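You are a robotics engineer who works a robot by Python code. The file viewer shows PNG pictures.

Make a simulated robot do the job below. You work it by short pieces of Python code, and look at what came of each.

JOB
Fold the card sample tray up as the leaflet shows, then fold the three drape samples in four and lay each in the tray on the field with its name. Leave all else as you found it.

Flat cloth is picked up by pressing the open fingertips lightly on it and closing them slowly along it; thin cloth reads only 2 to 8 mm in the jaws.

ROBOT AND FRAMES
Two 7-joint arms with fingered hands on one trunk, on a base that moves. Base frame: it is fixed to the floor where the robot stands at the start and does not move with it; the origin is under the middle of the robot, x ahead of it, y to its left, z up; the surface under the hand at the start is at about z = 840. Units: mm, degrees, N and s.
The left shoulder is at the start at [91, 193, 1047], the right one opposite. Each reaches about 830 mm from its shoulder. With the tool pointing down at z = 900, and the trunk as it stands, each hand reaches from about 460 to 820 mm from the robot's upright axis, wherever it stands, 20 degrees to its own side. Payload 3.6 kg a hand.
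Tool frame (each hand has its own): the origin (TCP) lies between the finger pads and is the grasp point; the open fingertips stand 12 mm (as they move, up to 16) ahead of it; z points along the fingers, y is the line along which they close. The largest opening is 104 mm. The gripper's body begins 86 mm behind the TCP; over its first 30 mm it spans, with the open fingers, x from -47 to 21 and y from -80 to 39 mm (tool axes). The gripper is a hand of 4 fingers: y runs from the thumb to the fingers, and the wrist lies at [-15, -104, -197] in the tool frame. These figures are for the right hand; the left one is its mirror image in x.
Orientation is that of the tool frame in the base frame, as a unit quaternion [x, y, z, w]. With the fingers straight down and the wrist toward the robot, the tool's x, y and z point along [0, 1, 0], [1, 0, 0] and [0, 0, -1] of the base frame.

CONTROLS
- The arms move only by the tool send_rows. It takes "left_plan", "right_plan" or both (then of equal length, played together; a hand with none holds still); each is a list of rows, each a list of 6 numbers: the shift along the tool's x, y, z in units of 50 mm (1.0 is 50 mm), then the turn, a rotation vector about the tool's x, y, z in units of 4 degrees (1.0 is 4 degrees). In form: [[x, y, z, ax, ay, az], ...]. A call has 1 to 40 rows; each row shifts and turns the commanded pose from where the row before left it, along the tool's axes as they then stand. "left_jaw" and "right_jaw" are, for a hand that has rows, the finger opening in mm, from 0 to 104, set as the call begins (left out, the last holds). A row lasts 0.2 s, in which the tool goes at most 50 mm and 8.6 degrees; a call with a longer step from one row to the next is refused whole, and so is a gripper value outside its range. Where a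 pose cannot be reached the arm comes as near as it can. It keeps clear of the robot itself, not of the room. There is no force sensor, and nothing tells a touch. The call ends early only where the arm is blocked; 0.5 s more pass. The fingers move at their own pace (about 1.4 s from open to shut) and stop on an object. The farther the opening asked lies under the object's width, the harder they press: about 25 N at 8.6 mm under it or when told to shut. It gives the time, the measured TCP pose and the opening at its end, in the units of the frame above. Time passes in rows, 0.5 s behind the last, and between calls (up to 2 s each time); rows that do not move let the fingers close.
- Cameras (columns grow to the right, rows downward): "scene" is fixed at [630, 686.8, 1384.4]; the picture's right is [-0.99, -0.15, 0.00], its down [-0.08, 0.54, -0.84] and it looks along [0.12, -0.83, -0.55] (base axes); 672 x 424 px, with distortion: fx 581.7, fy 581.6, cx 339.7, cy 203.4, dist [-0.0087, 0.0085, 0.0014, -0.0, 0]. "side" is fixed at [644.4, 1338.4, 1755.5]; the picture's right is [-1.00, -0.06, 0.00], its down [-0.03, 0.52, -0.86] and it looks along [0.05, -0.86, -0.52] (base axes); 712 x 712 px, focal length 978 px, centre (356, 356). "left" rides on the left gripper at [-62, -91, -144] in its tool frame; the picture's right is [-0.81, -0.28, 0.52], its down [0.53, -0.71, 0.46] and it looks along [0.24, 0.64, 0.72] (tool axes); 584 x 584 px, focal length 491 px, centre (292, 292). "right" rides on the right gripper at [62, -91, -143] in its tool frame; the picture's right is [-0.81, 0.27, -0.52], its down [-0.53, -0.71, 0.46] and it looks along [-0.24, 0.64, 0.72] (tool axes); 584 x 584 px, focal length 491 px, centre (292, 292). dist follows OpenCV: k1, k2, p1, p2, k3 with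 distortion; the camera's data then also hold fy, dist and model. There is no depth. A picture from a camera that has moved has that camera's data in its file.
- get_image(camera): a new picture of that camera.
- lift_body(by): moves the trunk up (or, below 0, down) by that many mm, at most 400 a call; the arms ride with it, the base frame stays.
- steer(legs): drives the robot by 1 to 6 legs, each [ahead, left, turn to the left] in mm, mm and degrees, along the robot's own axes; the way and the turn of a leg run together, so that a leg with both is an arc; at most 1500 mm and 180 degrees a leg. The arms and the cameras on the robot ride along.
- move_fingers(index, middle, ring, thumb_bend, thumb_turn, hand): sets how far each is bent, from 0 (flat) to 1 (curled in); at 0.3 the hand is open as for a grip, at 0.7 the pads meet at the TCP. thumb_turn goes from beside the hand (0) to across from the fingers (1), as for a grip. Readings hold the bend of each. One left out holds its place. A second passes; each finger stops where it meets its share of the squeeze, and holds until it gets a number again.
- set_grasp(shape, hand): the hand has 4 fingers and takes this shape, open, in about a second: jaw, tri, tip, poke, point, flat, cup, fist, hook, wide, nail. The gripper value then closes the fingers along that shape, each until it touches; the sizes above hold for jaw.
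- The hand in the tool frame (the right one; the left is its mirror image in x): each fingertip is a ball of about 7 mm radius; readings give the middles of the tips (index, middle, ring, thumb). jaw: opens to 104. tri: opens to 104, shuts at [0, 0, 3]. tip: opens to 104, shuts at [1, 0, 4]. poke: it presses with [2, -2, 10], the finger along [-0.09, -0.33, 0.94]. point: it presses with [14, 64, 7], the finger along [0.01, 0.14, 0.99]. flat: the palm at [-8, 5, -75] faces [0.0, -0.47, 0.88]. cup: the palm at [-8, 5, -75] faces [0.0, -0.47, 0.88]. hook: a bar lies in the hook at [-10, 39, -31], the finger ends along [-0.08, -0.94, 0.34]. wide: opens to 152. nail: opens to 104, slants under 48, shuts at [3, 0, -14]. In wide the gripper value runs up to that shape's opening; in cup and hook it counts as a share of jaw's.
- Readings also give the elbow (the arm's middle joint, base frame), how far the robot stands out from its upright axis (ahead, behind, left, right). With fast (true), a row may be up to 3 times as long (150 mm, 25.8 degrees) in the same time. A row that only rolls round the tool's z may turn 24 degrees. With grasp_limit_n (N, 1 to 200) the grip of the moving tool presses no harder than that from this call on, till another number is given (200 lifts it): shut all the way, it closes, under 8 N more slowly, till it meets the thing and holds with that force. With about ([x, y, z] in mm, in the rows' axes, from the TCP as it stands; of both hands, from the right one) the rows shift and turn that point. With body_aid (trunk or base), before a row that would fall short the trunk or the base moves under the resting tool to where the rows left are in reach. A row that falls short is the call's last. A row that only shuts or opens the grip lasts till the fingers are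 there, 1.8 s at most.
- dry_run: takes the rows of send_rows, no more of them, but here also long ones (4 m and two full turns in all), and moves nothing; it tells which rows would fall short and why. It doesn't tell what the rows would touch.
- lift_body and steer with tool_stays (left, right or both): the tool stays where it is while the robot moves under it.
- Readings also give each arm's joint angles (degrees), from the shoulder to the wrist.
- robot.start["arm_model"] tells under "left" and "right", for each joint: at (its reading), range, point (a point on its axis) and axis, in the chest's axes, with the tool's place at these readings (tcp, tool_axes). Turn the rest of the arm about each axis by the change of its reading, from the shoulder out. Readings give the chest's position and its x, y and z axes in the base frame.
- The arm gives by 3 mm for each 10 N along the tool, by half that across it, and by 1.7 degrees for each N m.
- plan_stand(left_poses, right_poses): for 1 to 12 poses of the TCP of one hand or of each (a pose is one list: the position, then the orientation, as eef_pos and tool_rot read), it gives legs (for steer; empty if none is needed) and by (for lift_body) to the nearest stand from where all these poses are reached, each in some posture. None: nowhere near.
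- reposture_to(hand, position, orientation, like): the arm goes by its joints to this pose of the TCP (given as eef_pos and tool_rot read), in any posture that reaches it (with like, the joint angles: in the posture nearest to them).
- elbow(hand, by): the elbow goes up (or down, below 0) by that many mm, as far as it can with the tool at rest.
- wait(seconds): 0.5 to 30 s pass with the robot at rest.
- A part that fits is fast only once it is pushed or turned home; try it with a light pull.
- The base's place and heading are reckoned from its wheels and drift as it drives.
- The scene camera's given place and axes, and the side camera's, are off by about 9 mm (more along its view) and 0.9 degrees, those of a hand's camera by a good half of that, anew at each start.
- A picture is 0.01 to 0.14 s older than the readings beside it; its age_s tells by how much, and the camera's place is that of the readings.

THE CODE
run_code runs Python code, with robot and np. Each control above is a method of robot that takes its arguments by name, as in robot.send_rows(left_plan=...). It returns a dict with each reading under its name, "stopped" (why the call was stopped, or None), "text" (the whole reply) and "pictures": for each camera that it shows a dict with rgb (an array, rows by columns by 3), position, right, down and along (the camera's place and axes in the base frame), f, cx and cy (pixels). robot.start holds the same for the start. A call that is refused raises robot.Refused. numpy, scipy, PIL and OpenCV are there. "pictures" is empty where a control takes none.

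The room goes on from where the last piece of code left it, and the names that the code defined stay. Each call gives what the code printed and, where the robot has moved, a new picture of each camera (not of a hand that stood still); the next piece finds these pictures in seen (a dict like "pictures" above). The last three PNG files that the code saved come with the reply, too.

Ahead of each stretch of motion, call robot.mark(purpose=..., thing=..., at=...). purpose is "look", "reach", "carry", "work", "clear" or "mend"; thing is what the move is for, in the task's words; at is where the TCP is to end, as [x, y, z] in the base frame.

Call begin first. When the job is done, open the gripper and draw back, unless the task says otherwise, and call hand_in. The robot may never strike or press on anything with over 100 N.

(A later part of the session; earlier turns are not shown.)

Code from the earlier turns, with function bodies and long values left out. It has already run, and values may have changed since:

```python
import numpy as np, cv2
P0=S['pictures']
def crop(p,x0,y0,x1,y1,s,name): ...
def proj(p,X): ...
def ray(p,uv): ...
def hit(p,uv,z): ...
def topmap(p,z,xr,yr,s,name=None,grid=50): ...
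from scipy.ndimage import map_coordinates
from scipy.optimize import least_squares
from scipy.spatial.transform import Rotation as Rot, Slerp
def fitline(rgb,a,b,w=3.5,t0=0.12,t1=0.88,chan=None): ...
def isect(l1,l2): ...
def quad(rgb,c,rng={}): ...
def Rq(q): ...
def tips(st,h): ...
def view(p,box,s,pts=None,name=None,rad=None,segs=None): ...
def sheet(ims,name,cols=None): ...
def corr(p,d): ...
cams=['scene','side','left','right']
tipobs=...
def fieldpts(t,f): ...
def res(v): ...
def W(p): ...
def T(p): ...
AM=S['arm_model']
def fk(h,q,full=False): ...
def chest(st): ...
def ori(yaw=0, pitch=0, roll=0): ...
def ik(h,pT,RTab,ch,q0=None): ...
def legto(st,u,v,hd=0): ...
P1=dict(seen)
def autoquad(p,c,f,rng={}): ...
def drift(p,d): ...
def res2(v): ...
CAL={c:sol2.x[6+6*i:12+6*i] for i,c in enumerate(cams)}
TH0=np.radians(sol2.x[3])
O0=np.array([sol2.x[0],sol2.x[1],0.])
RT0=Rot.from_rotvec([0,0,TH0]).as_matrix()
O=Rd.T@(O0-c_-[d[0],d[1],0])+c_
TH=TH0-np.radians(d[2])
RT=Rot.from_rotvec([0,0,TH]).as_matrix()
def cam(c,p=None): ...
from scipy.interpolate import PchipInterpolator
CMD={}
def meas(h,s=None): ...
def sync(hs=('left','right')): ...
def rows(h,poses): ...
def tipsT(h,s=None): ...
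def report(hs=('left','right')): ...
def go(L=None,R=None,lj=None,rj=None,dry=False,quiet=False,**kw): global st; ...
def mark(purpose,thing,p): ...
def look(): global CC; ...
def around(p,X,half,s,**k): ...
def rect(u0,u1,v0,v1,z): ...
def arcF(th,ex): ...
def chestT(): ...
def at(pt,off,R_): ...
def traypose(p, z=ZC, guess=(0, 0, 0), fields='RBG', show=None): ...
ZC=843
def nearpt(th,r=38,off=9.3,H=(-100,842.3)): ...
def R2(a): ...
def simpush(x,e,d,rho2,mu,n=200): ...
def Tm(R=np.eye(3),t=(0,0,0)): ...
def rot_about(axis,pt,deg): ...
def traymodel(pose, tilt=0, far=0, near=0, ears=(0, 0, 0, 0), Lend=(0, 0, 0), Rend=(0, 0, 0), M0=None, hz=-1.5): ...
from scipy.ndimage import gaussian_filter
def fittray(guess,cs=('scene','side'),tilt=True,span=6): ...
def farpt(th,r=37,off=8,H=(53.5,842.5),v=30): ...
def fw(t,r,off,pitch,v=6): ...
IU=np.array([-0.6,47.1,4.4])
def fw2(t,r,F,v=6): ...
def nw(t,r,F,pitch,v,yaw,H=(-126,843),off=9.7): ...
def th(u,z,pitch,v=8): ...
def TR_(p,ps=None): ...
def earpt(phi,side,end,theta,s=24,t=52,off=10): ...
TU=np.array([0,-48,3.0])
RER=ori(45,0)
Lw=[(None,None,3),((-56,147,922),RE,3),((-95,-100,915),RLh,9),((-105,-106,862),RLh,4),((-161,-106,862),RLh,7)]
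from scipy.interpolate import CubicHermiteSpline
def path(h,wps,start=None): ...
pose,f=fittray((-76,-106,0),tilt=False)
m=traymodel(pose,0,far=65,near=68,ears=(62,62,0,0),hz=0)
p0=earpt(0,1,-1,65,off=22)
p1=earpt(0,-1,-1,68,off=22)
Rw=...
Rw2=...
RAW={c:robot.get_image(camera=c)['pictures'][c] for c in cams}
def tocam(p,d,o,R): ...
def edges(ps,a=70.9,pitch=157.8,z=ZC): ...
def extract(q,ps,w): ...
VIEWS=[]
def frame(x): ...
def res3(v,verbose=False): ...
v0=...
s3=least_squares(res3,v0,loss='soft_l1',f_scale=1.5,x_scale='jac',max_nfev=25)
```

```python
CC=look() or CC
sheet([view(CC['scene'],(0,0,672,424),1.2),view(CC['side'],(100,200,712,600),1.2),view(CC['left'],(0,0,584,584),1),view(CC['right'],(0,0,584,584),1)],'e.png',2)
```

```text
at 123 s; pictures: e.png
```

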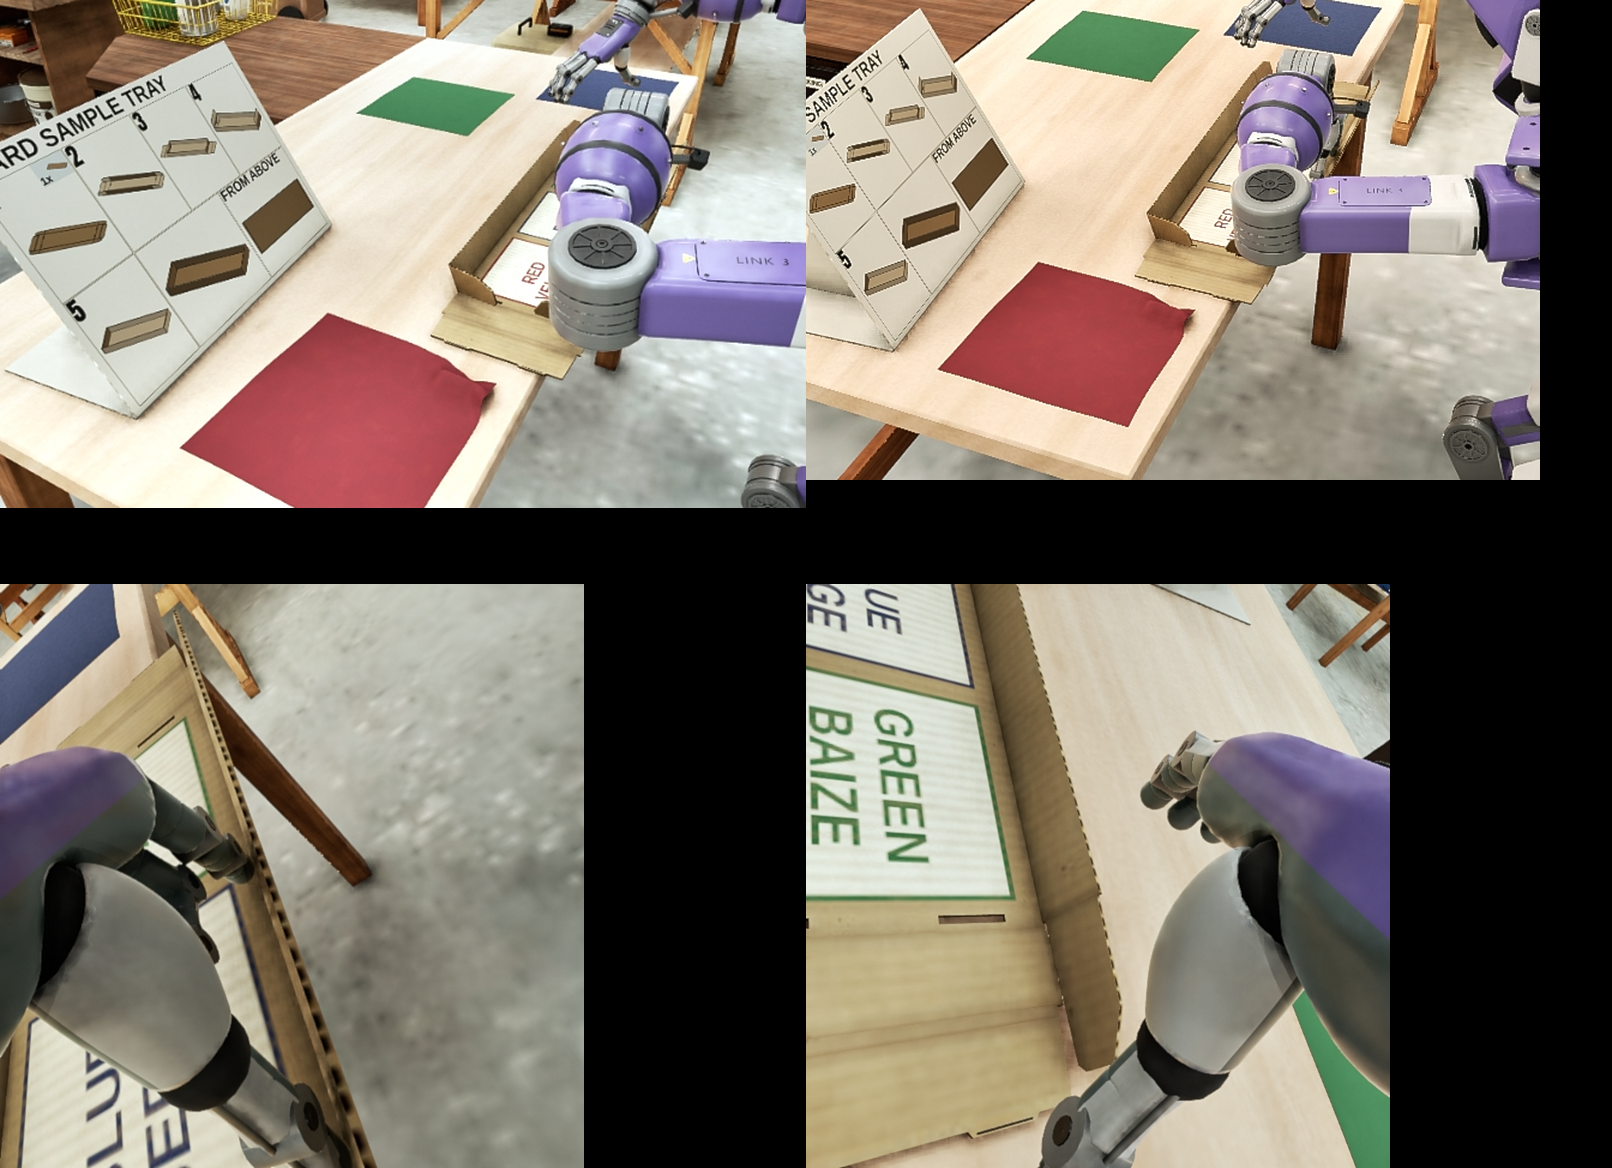

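```python
print(type(CAL), cams)
CALold=dict(CAL); Oold,RTold,THold,O0old,RT0old=O.copy(),RT.copy(),TH,O0.copy(),RT0.copy()
cw={h:(W(CMD[h][0]),RT@CMD[h][1]) for h in CMD}
CAL={c:s3.x[:24].reshape(4,6)[i] for i,c in enumerate(['scene','side','left','right'])}
O0,RT0=frame(s3.x[24:27]); O,RT=frame(s3.x[27:30]); TH=np.radians(s3.x[29])
for h in CMD: CMD[h]=(T(cw[h][0]),RT.T@cw[h][1])
print(CMD)
look()
for cs in (['scene'],['side'],['left'],['right'],cams):
    print(cs,fittray((-78.5,-105.9,0.15),cs=cs,span=6))
pose=np.array([-78.5,-105.9,0.15])
M=traymodel(pose,0,65,69,(62,62,0,0),hz=0)
segs=list(M.values())
sheet([view(CC['scene'],(340,60,640,330),3,segs=segs),view(CC['side'],(360,220,640,480),3,segs=segs),view(CC['left'],(0,0,584,584),1.4,segs=segs),view(CC['right'],(0,0,584,584),1.4,segs=[M[k] for k in ('G','B','farear-1','R_out','R_top','R_in')])],'e.png',2)
report()
```

```text
<class 'dict'> ['scene', 'side', 'left', 'right']
{'left': (array([-161.24059128, -107.10844498,  862.        ]), array([[ 9.99999516e-01,  9.84327483e-04,  0.00000000e+00],
       [ 9.84327483e-04, -9.99999516e-01,  0.00000000e+00],
       [ 0.00000000e+00,  0.00000000e+00, -1.00000000e+00]])), 'right': (array([ -19.95126731, -400.96951238,  925.        ]), array([[-0.81971623,  0.57276984,  0.        ],
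       [ 0.57276984,  0.81971623,  0.        ],
       [ 0.        ,  0.        , -1.        ]]))}
Traceback (most recent call last):
  File "code72", line 11, in <module>
    print(cs,fittray((-78.5,-105.9,0.15),cs=cs,span=6))
             ~~~~~~~^^^^^^^^^^^^^^^^^^^^^^^^^^^^^^^^^^
  File "code44", line 18, in fittray
    cand.sort(key=cost)
    ~~~~~~~~~^^^^^^^^^^
  File "code44", line 11, in cost
    if tilt: B=rot_about((0,-1,0),(-136,0,840),x[3])@B
                                               ~^^^
IndexError: index 3 is out of bounds for axis 0 with size 3
at 127 s; pictures: none, as the robot has not moved
```

```python
for cs in (['scene'],['side'],['left'],['right'],cams):
    print(cs,fittray((-78.5,-105.9,0.15),cs=cs,tilt=False,span=6))
pose=np.array([-78.5,-105.9,0.15])
M=traymodel(pose,0,65,69,(62,62,0,0),hz=0)
segs=list(M.values())
sheet([view(CC['scene'],(340,60,640,330),3,segs=segs),view(CC['side'],(360,220,640,480),3,segs=segs),view(CC['left'],(0,0,584,584),1.4,segs=[M[k] for k in ('G','nearear-1','R_out','R_top','R_in')]),view(CC['right'],(0,0,584,584),1.4,segs=[M[k] for k in ('G','B','farear-1','R_out','R_top','R_in')])],'e.png',2)
report()
```

```text
['scene'] (array([ -78.29, -105.56,    0.28]), np.float64(-9.7))
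['side'] (array([ -78.42, -105.74,    0.28]), np.float64(-9.3))
['left'] (array([ -78.37, -104.23,    0.27]), np.float64(-6.5))
['right'] (array([ -79.88, -107.96,    0.14]), np.float64(-13.2))
['scene', 'side', 'left', 'right'] (array([-7.8720e+01, -1.0764e+02,  5.0000e-02]), np.float64(-7.7))
t 109.1 stopped None
left pos [-162.2 -109.   858.8] err [-1.  -1.8 -3.2] rot err [ 0.2 -0.3 -0.1] open 97.8 q [118.1, 20.9, -79.3, 109.1, 87.4, -63.0, -2.7]
   tips [[-162.7, -166.4, 856.3], [-153.9, -104.6, 906.2], [-137.7, -102.5, 915.3], [-161.7, -48.8, 858.0]] tool [[-0.5, 57.5, 2.3], [8.6, -4.5, -47.3], [24.8, -6.6, -56.3], [0.5, -60.1, 1.0]]
right pos [ -17.9 -399.2  926. ] err [2.  1.7 1. ] rot err [-0.1 -0.1  0.2] open 152.0 q [-25.0, 114.6, 60.3, 68.5, 133.3, -71.6, -60.1]
   tips [[24.2, -328.4, 940.7], [38.3, -337.8, 939.0], [51.7, -345.1, 943.4], [-66.4, -468.5, 941.4]] tool [[5.7, 82.2, -14.8], [-11.3, 82.5, -13.0], [-26.4, 84.1, -17.4], [0.3, -84.6, -15.3]]
>> left joints allow a turn about the tool's z of: [160.0, -180.0]
>> right joints allow a turn about the tool's z of: [190.0, -40.0]
at 127 s; pictures: e.png
```

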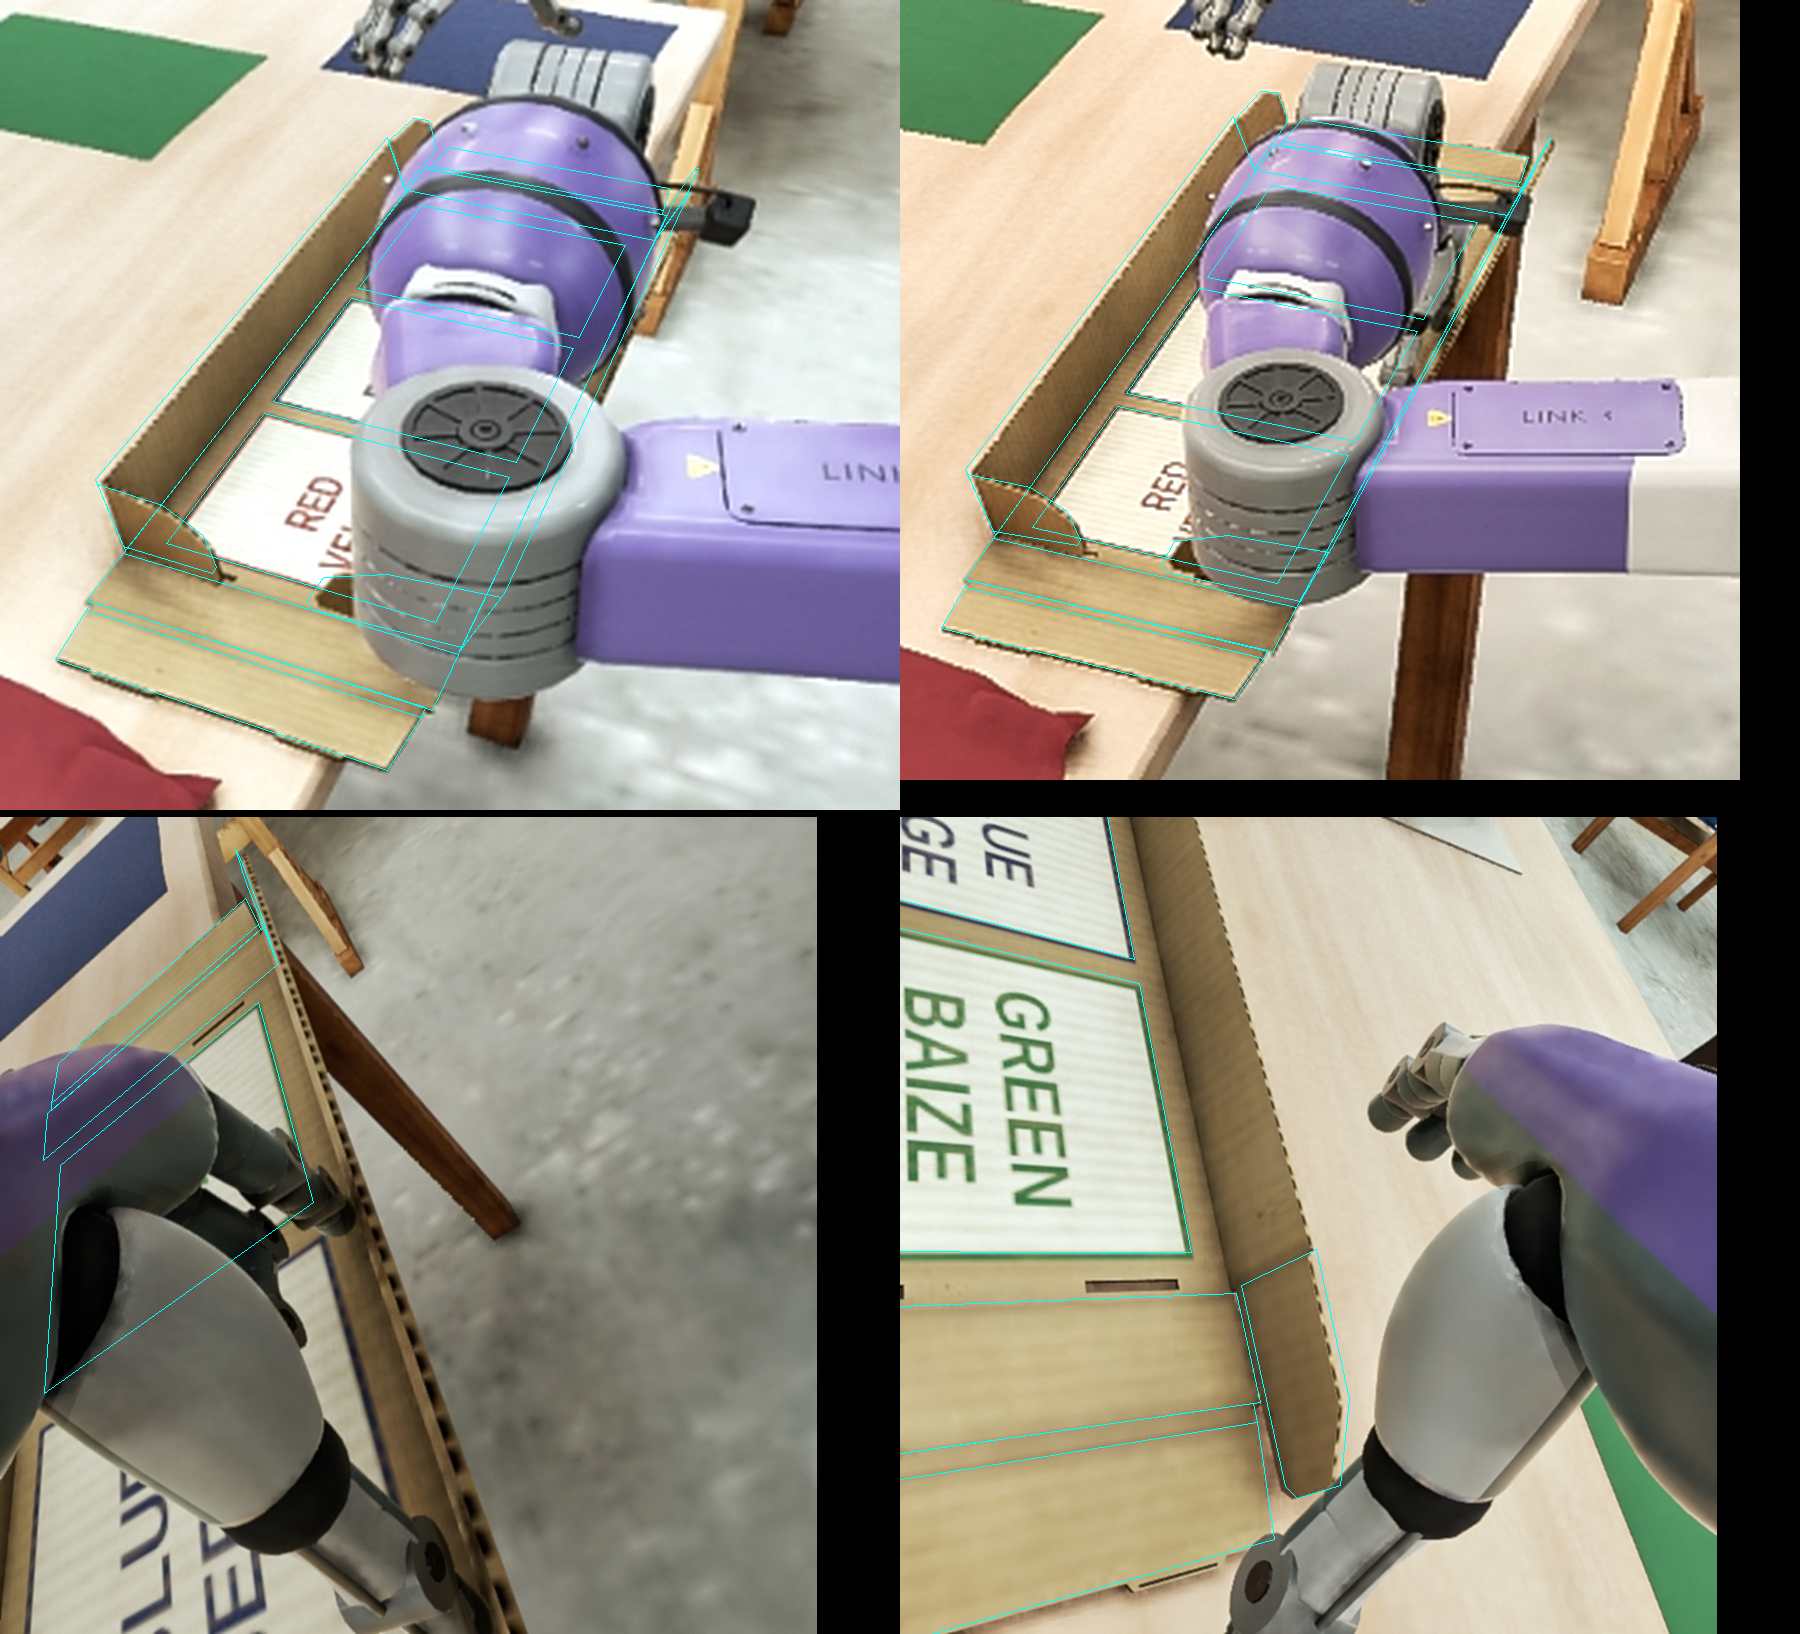

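```python
pose=np.array([-78.6,-106.3,0.15])
sh=np.array([1.3,-3.6,0])-np.array([1.5,1.2,0])
RwN=[(p+sh,R_,n) for p,R_,n in Rw]; Rw2N=[(p+sh,R_,n) for p,R_,n in Rw2]
Lw=[((-120,-104,865),ori(-90,0),1),((-72,-100,863),None,2),((-72,-100,855),None,1),((-72,-100,848.5),None,2)]
r=go(L=Lw,R=RwN,dry=True)
if 'every row' in r['text']:
    mark('reach','card sample tray: far right ear',RwN[1][0])
    st=robot.set_grasp(shape='nail',hand='right')
    go(L=Lw,R=RwN[:2],rj=80)
    look()
    M=traymodel(pose,0,65,69,(62,62,0,0),hz=0)
    sheet([view(CC['scene'],(340,30,640,300),3),view(CC['side'],(360,190,640,450),3),view(CC['left'],(0,0,584,584),1.4),view(CC['right'],(0,0,584,584),1.4,pts=tipsT('right')[[0,3]],rad=7,segs=[M[k] for k in ('G','farear-1','R_out','R_top','R_in')])],'e.png',2)
```

```text
left rows 19 max step [41.5  0.1]
right rows 19 max step [22.8  2.5]
every row is in reach
left fingertips at the last pose, as now bent (base frame): [[500.0, -284.0, 845.0], [530.0, -229.0, 895.0], [546.0, -231.0, 904.0], [540.0, -173.0, 847.0]]
right fingertips at the last pose, as now bent (base frame): [[508.0, -504.0, 899.0], [516.0, -518.0, 897.0], [523.0, -532.0, 901.0], [360.0, -580.0, 900.0]]
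t 132.6 stopped None
left pos [ -75.  -101.4  850. ] err [-3.  -1.4  1.5] rot err [ 0.  -0.2 -0. ] open 94.6 q [116.7, 17.5, -77.6, 88.1, 94.5, -64.7, -22.7]
   tips [[-75.5, -158.9, 847.7], [-66.5, -97.0, 897.3], [-50.4, -94.9, 906.4], [-74.4, -41.3, 849.0]] tool [[-0.5, 57.5, 2.3], [8.6, -4.5, -47.3], [24.8, -6.6, -56.3], [0.5, -60.1, 1.0]]
right pos [   5.  -436.4  868.5] err [0.8 0.1 1.1] rot err [-0.2 -0.2  0.1] open 82.5 q [-33.6, 116.1, 59.0, 61.3, 135.6, -62.6, -60.9]
   tips [[37.4, -403.6, 864.7], [8.6, -445.1, 915.7], [17.5, -458.9, 923.6], [-29.3, -470.7, 865.6]] tool [[0.2, 46.1, 3.8], [-8.9, -3.6, -47.2], [-25.0, -7.1, -55.0], [0.1, -48.5, 2.9]]
>> left joints allow a turn about the tool's z of: [80.0, -170.0]
>> right joints allow a turn about the tool's z of: [180.0, -30.0]
at 136 s; pictures: scene, right, left, side, e.png
```

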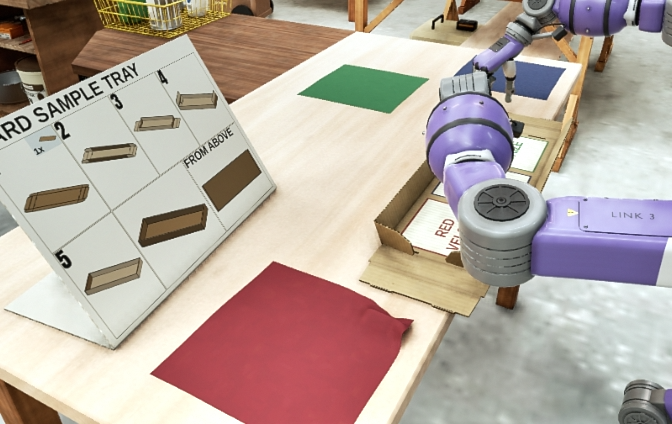

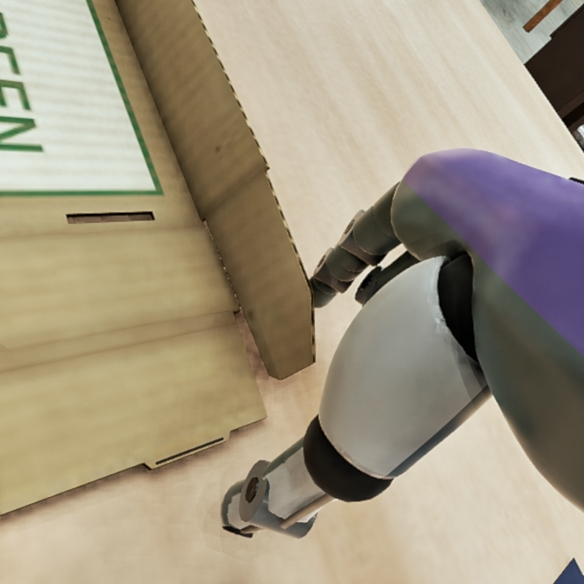

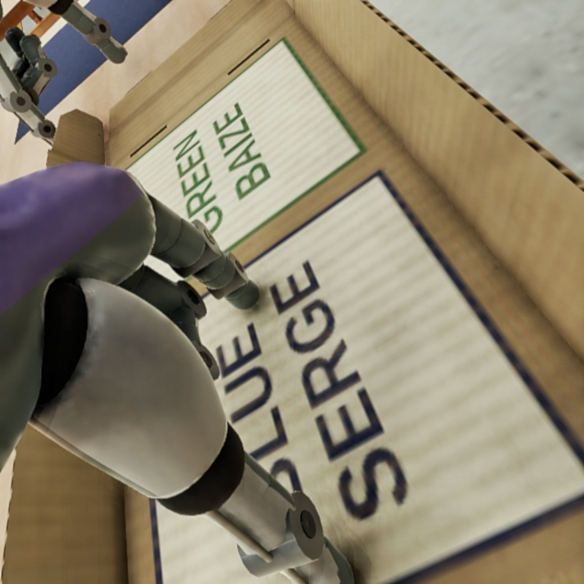

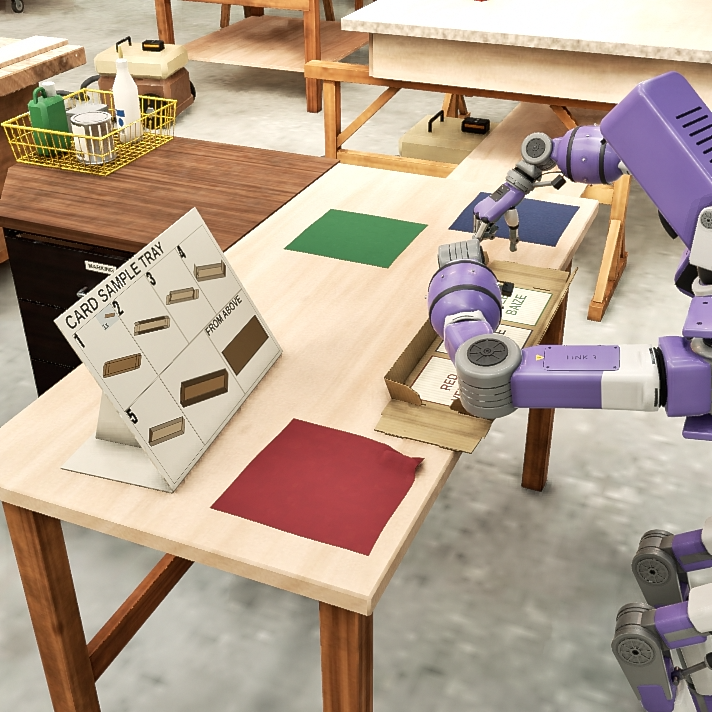

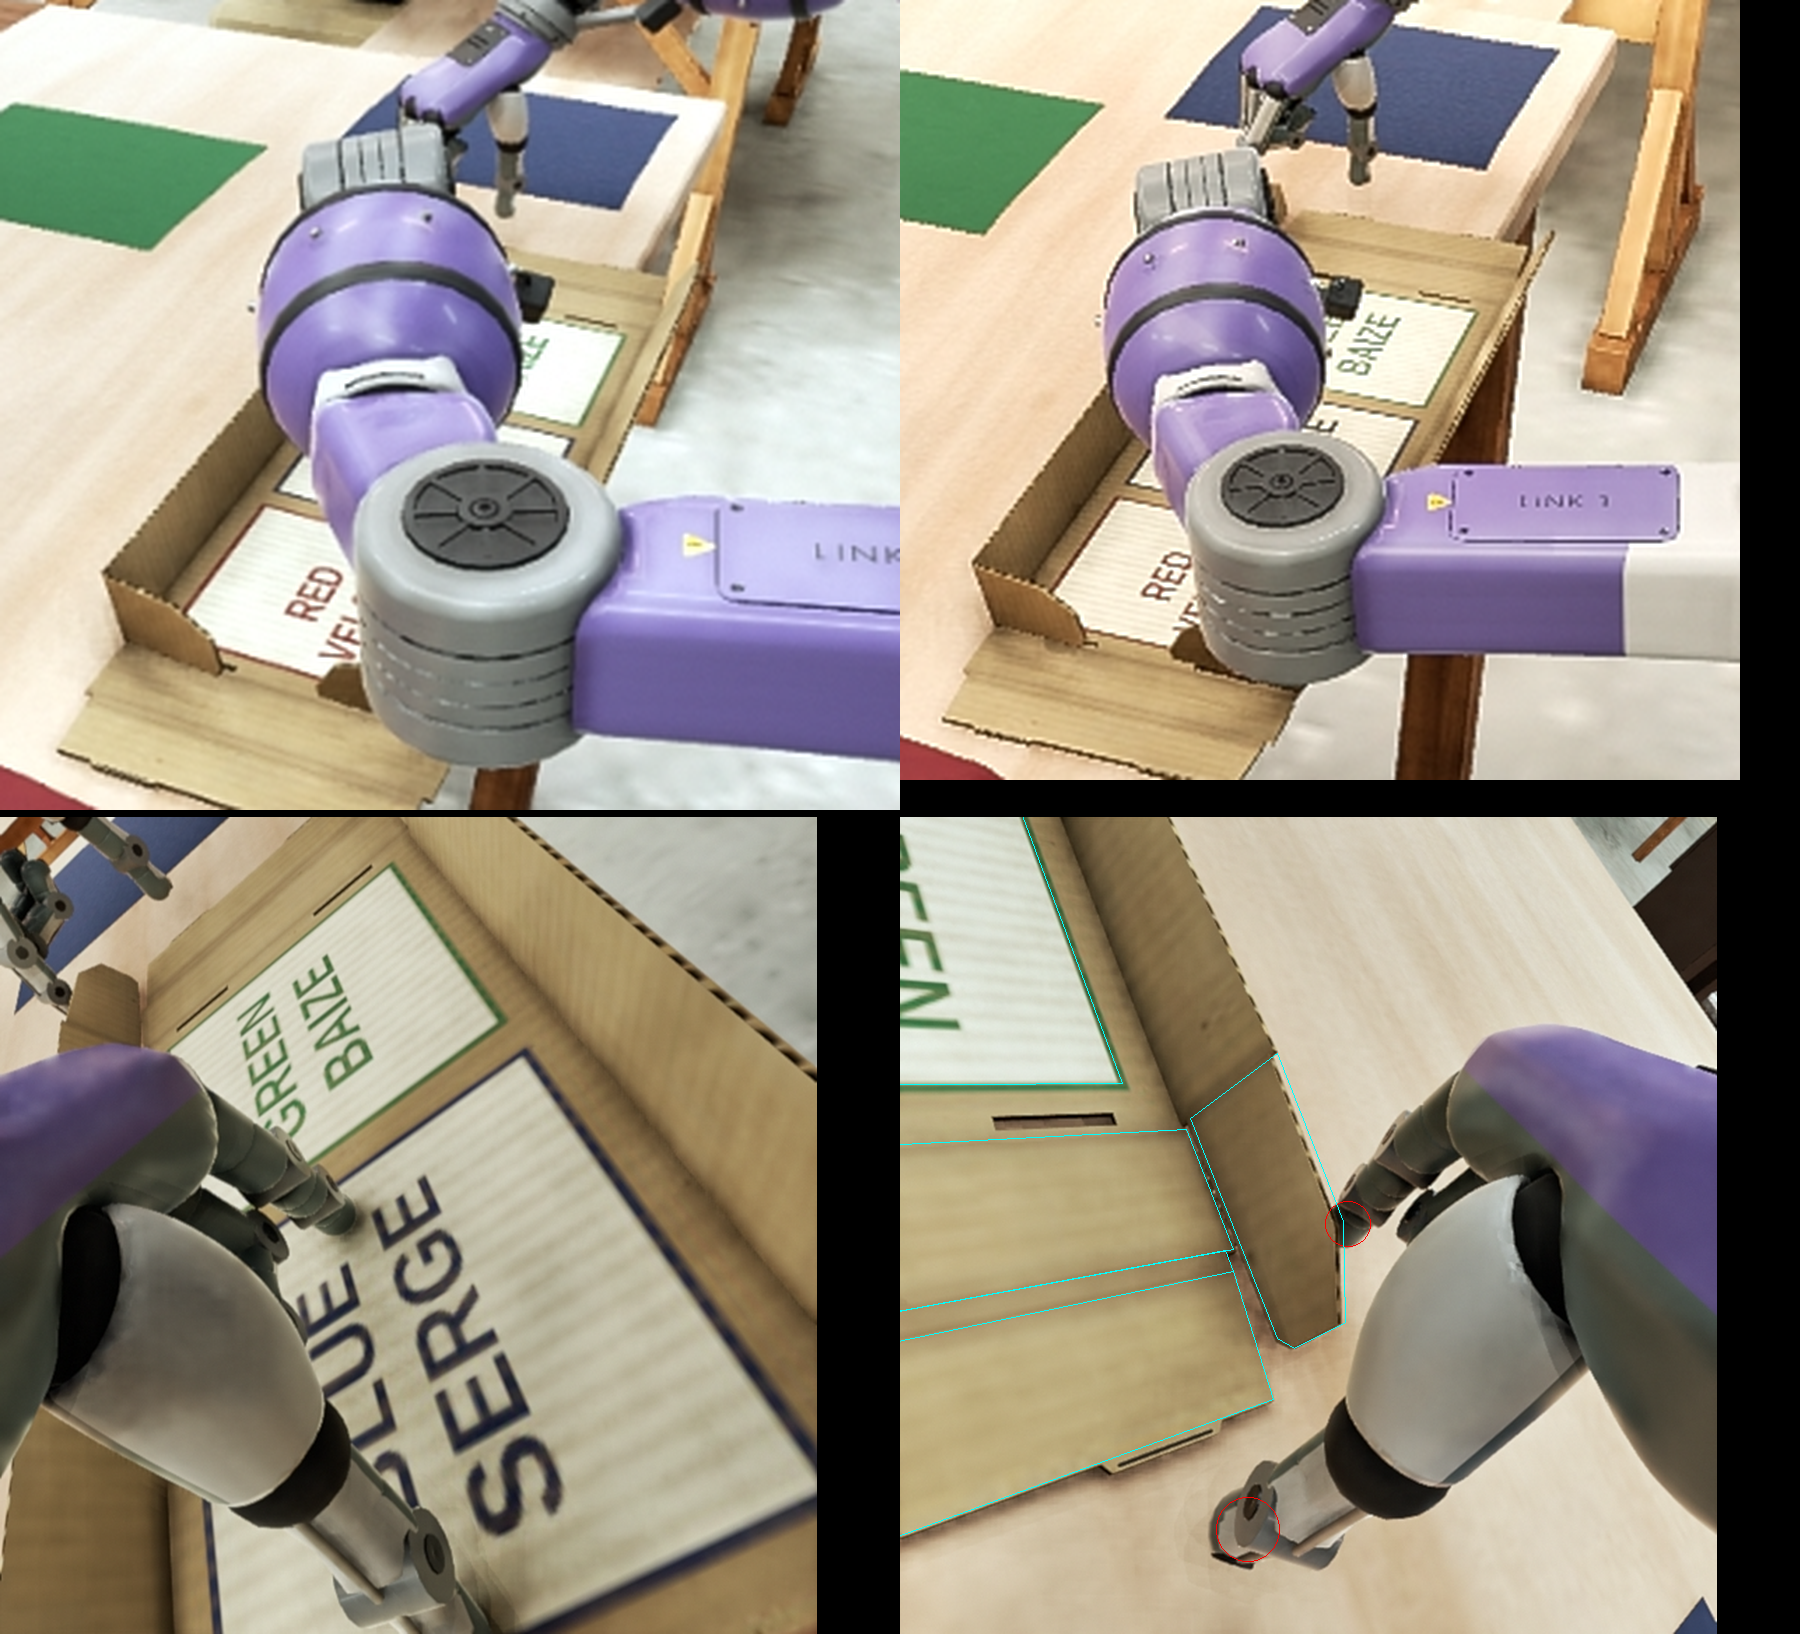

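```python
mark('work','card sample tray: fold the right ears in',Rw2N[-1][0])
go(R=RwN[2:]+Rw2N)
look()
M=traymodel(pose,0,65,69,(62,62,62,62),hz=0)
sheet([view(CC['scene'],(340,30,640,300),3),view(CC['side'],(360,190,640,450),3),view(CC['left'],(0,0,584,584),1.4,segs=[M[k] for k in ('G','farear-1','nearear-1')]),view(CC['right'],(0,0,584,584),1.4,pts=tipsT('right')[[0,3]],rad=7,segs=[M[k] for k in ('G','farear-1','nearear-1','R_out','R_top','R_in')])],'e.png',2)
```

```text
t 144.2 stopped None
right pos [-109.9 -359.2  880.5] err [ 0.3  0.5 -0.3] rot err [-0.1 -0.2  0.1] open 82.8 q [-15.2, 92.2, 55.4, 105.9, 111.1, -61.6, -31.9]
   tips [[-77.6, -325.7, 876.2], [-106.3, -368.0, 927.7], [-97.4, -381.9, 935.6], [-144.2, -393.5, 877.5]] tool [[0.9, 46.5, 4.4], [-8.9, -3.6, -47.2], [-25.0, -7.1, -55.0], [0.1, -48.5, 2.9]]
>> right joints allow a turn about the tool's z of: [180.0, -150.0]
at 147 s; pictures: scene, right, left, side, e.png
```

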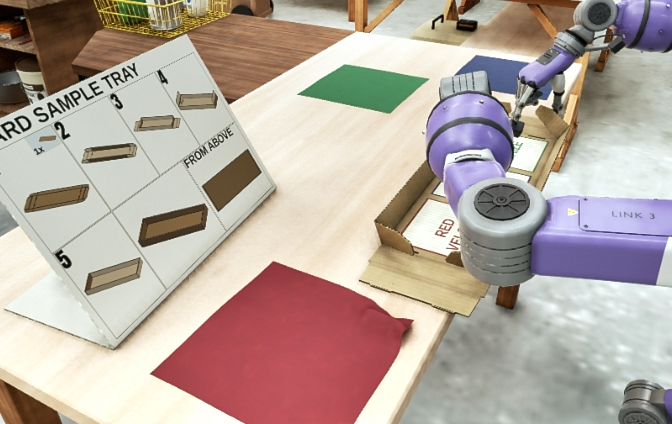

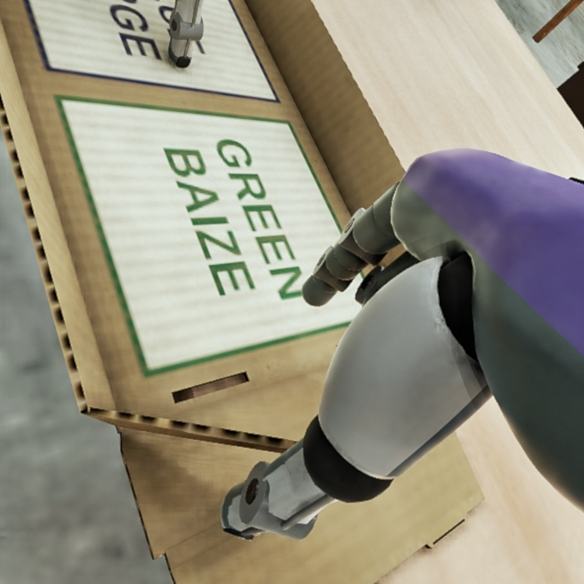

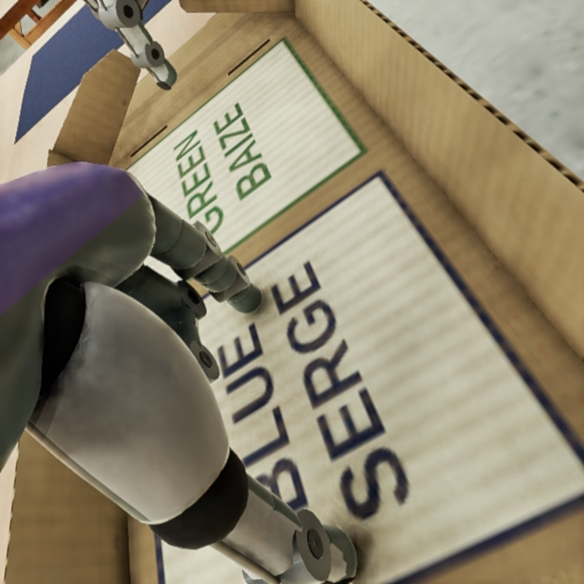

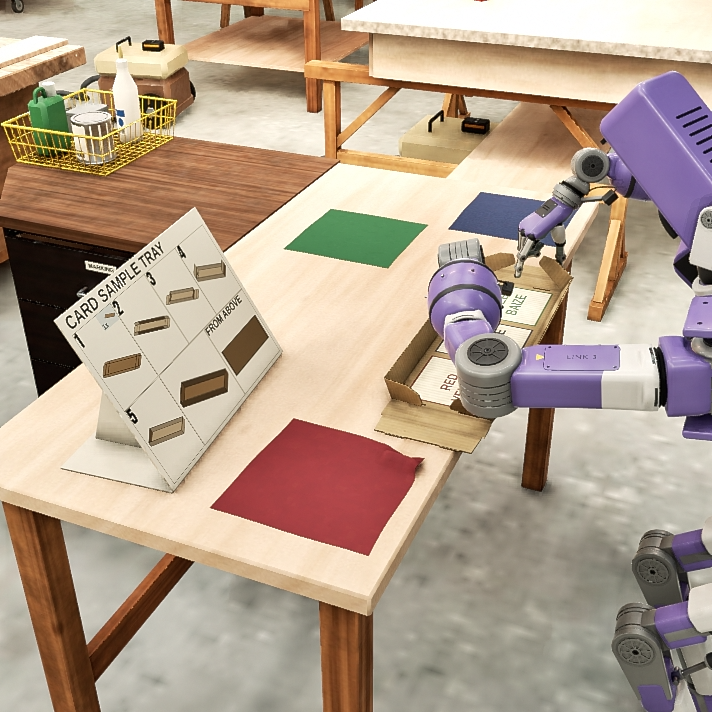

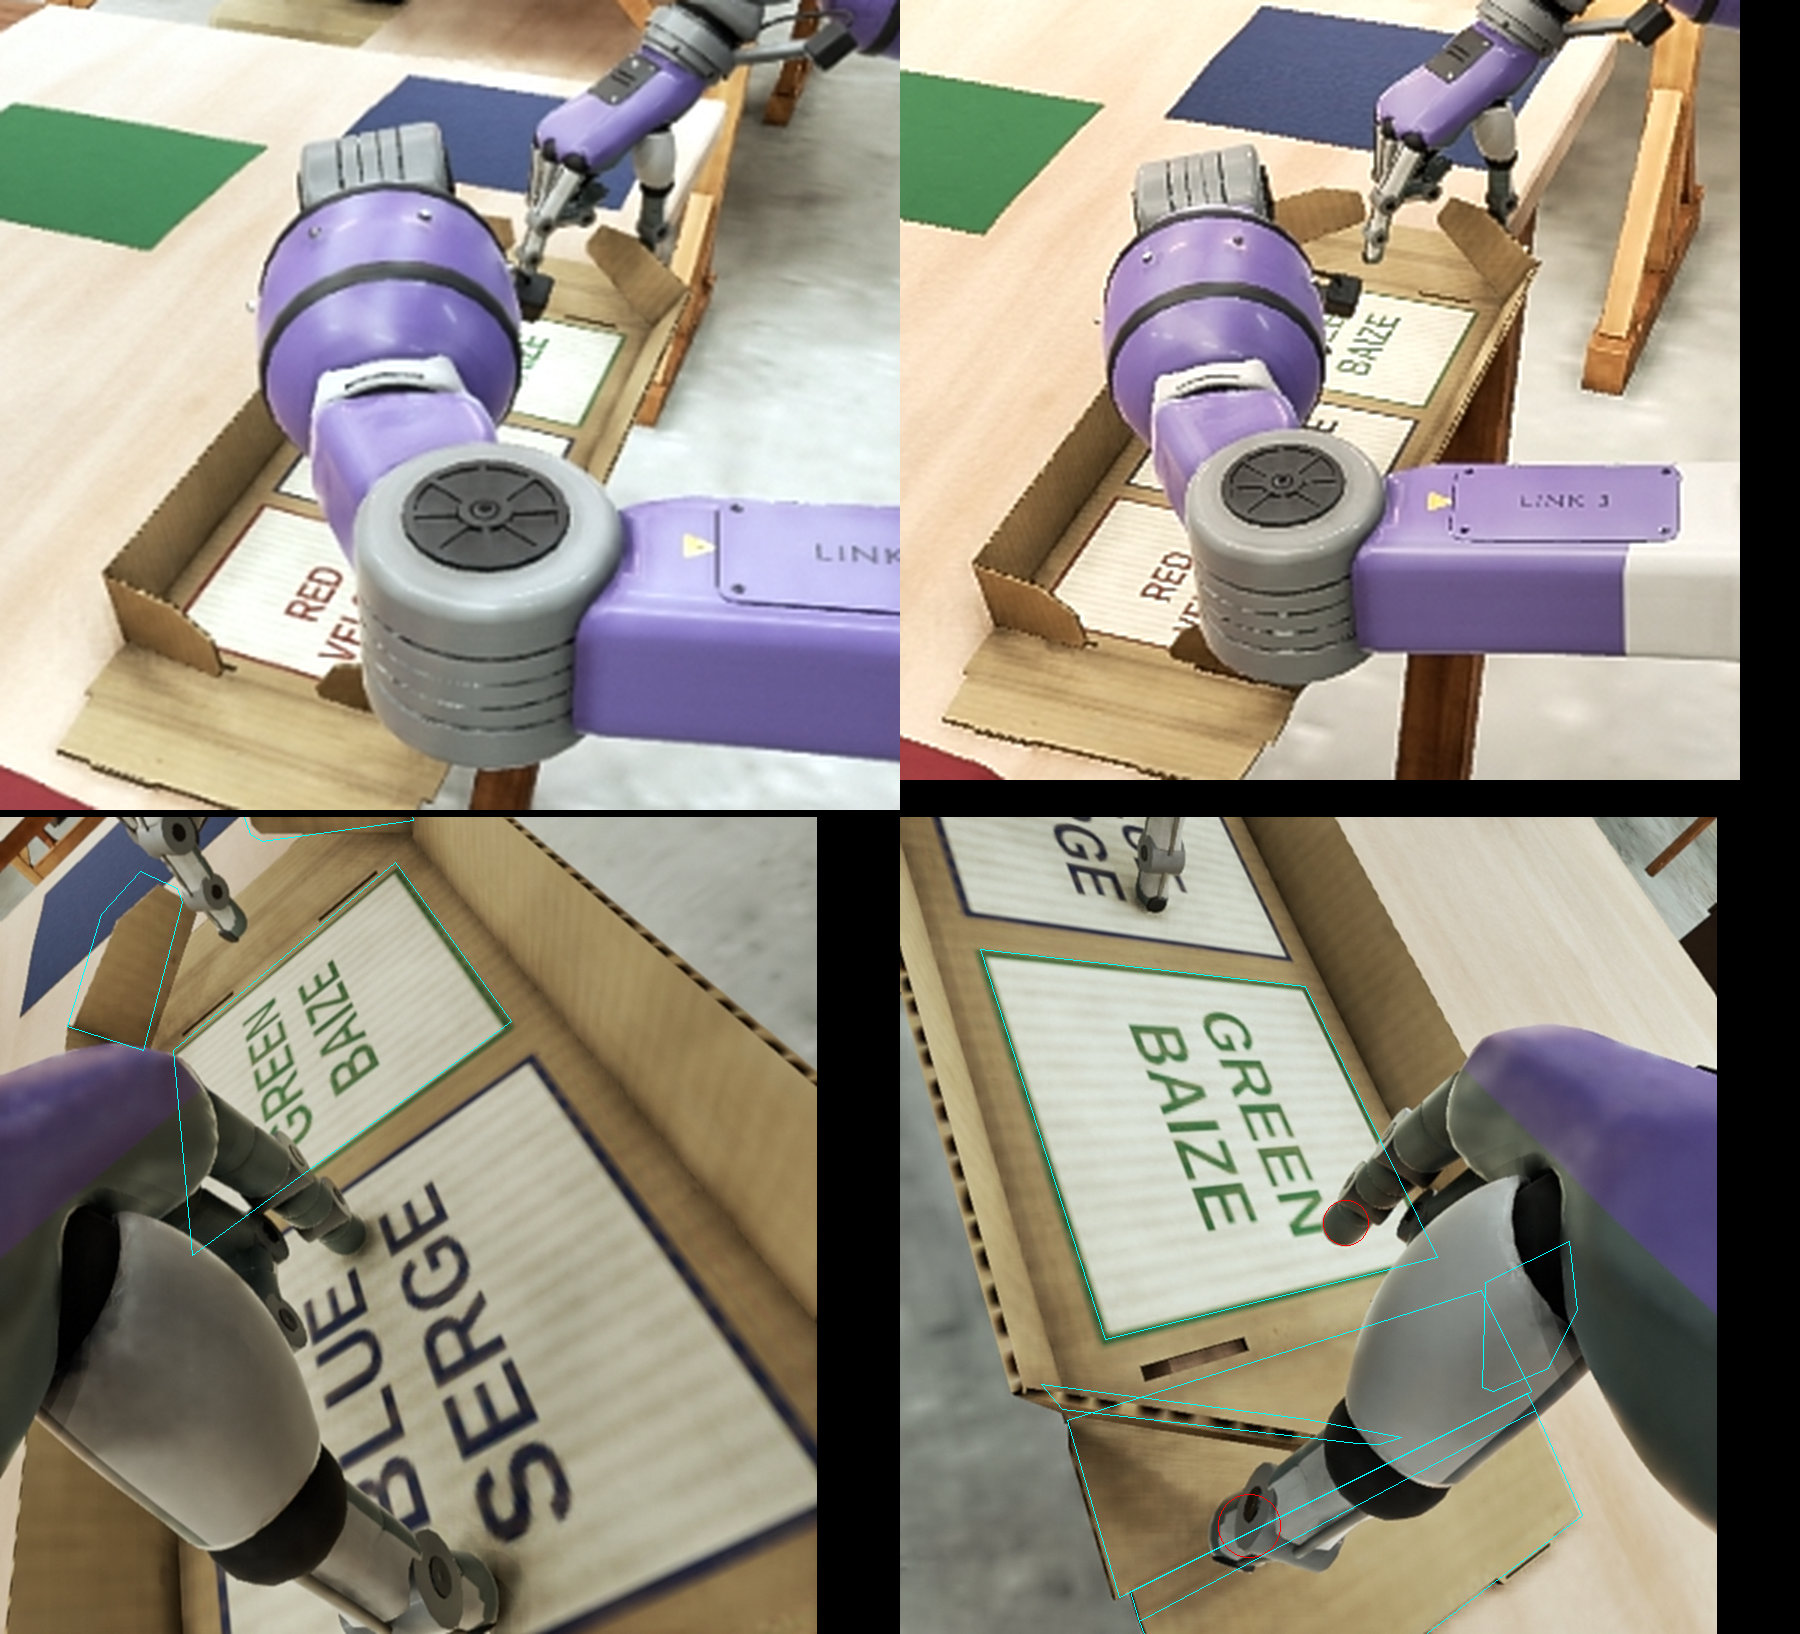

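```python
report()
print(st['text'])
```

```text
t 144.2 stopped None
left pos [ -73.2 -102.6  851.1] err [-1.2 -2.6  2.6] rot err [-0.6 -0.3 -0.1] open 85.4 q [116.6, 17.5, -77.3, 88.1, 94.8, -64.4, -23.0]
   tips [[-73.6, -154.0, 847.4], [-64.8, -97.6, 898.4], [-48.7, -95.4, 907.5], [-76.7, -48.1, 849.0]] tool [[-0.3, 51.3, 4.3], [8.6, -4.5, -47.3], [24.8, -6.6, -56.3], [-3.7, -54.5, 1.5]]
right pos [-109.9 -359.2  880.5] err [ 0.3  0.5 -0.3] rot err [-0.1 -0.2  0.1] open 82.8 q [-15.2, 92.2, 55.4, 105.9, 111.1, -61.6, -31.9]
   tips [[-77.6, -325.7, 876.2], [-106.3, -368.0, 927.7], [-97.4, -381.9, 935.6], [-144.2, -393.5, 877.5]] tool [[0.9, 46.5, 4.4], [-8.9, -3.6, -47.2], [-25.0, -7.1, -55.0], [0.1, -48.5, 2.9]]
>> right joints allow a turn about the tool's z of: [180.0, -150.0]
t: 144.2
left_eef_pos: [519.4, -230.4, 851.1]
left_tool_rot: [0.985, -0.172, 0.002, 0.006]
left_opening: 85.4
left_shape: nail
left_bend: [0.35, 0.93, 0.95, 0.38, 0.97]
left_fingertips: [[-0.3, 51.3, 4.3], [8.6, -4.5, -47.3], [24.8, -6.6, -56.3], [-3.7, -54.5, 1.5]]
left_joint angles: [116.6, 17.5, -77.3, 88.1, 94.8, -64.4, -23.0]
left_elbow: [533.3, 148.5, 1004.5]
right_eef_pos: [398.5, -459.7, 880.5]
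right_tool_rot: [0.534, 0.845, 0.0, 0.002]
right_opening: 82.8
right_shape: nail
right_bend: [0.39, 0.93, 0.95, 0.38, 0.99]
right_fingertips: [[0.9, 46.5, 4.4], [-8.9, -3.6, -47.2], [-25.0, -7.1, -55.0], [0.1, -48.5, 2.9]]
right_joint angles: [-15.2, 92.2, 55.4, 105.9, 111.1, -61.6, -31.9]
right_elbow: [21.6, -475.5, 1056.2]
right joints allow a turn about the tool's z of: [180.0, -150.0]
trunk travel left (down, up): [-275.0, 261.0]
robot x, y, heading: [74.0, 37.7, -19.9]
stands out: [575.0, 289.0, 327.0, 572.0]
chest position: [144.9, 14.0, 1058.6]
chest axes: [[0.765, -0.2789, -0.5806], [0.3425, 0.9395, 0.0], [0.5454, -0.1989, 0.8142]]
at 147 s; pictures: none, as the robot has not moved
```

```python
def EP(x,z,ut,end): return TR_((ut,end*(247-x),z))
def arc(al,d,off=10): 
    a=np.radians(al); return (-d*np.cos(a)-off*np.sin(a), d*np.sin(a)-off*np.cos(a))
TBR=np.array([0.3,-30.3,-14.8])
RH=ori(65,-35)
def tw(x,z,ut,n,R_=RH,end=-1,off=TBR): return (at(EP(x,z,ut,end),off,R_),R_,n)
p0=CMD['right'][0]
A1=[(p0+[-6,-10,38],ori(48,-6),2),tw(-112,42,-88,5)]
A2=[tw(-110,0,-87,2),tw(-106,-12,-85,1),tw(-81,-12,-73,3)]
A3=[tw(*arc(15,77),-73,2),tw(*arc(28,68),-68,2),tw(*arc(40,57),-35,2),tw(*arc(55,45),-8,2),tw(*arc(72,38),-3,2),tw(*arc(90,35),-3,2),tw(*arc(105,35),-3,2),tw(*arc(117,35),-3,2)]
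for w in A1+A2+A3: print(w[0].round(1),(w[0]+w[1]@TBR).round(1))
r=go(R=A1+A2+A3,dry=True)
q=np.array(st['right_joint angles'])
for w in A1+A2+A3[1::2]:
    q,e,m=ik('right',w[0],w[1],chestT(),q); print(q.round(),round(e,1),round(m))
print(AM['right']['range'])
```

```text
[-116.1 -369.7  918.8] [-137.5 -393.   930.4]
[-151.3 -435.5  890.3] [-165.7 -465.5  885. ]
[-150.3 -433.5  848.3] [-164.7 -463.5  843. ]
[-148.3 -429.5  836.3] [-162.7 -459.5  831. ]
[-136.4 -404.4  836.3] [-150.7 -434.5  831. ]
[-136.4 -400.4  858.5] [-150.8 -430.5  853.3]
[-131.4 -388.2  871.4] [-145.8 -418.2  866.1]
[ -98.5 -373.4  877.2] [-112.8 -403.5  872. ]
[ -71.5 -357.3  879.4] [ -85.9 -387.3  874.1]
[ -66.5 -344.5  881.3] [ -80.9 -374.6  876. ]
[ -66.6 -333.2  883.3] [ -80.9 -363.3  878. ]
[ -66.6 -323.8  884.7] [ -81.  -353.9  879.4]
[ -66.6 -316.3  884. ] [ -81.  -346.3  878.7]
right rows 29 max step [22.4  6.7]
every row is in reach
right fingertips at the last pose, as now bent (base frame): [[482.0, -404.0, 908.0], [439.0, -462.0, 920.0], [445.0, -478.0, 925.0], [427.0, -461.0, 854.0]]
[ 36.  86.  14. 103. 114. -70. -37.] 0.0 41
[ 36.  66.  24.  75. 132. -95. -75.] 0.0 20
[ 35.  63.  22.  73. 130. -94. -80.] 0.0 21
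[ 35.  62.  21.  73. 129. -93. -81.] 0.0 22
[ 37.  60.  20.  78. 127. -90. -78.] 0.0 25
[ 38.  60.  21.  83. 127. -88. -71.] 0.0 27
[ 57.  58.   5.  78. 122. -85. -68.] 0.0 30
[ 57.  56.   5.  83. 120. -83. -65.] 0.0 32
[ 56.  55.   5.  87. 119. -81. -63.] 0.0 34
[[-66.0, 170.0], [-23.0, 147.0], [-147.0, 147.0], [2.0, 144.0], [-164.0, 164.0], [-115.0, 115.0], [-172.0, 172.0]]
at 150 s; pictures: scene, side
```

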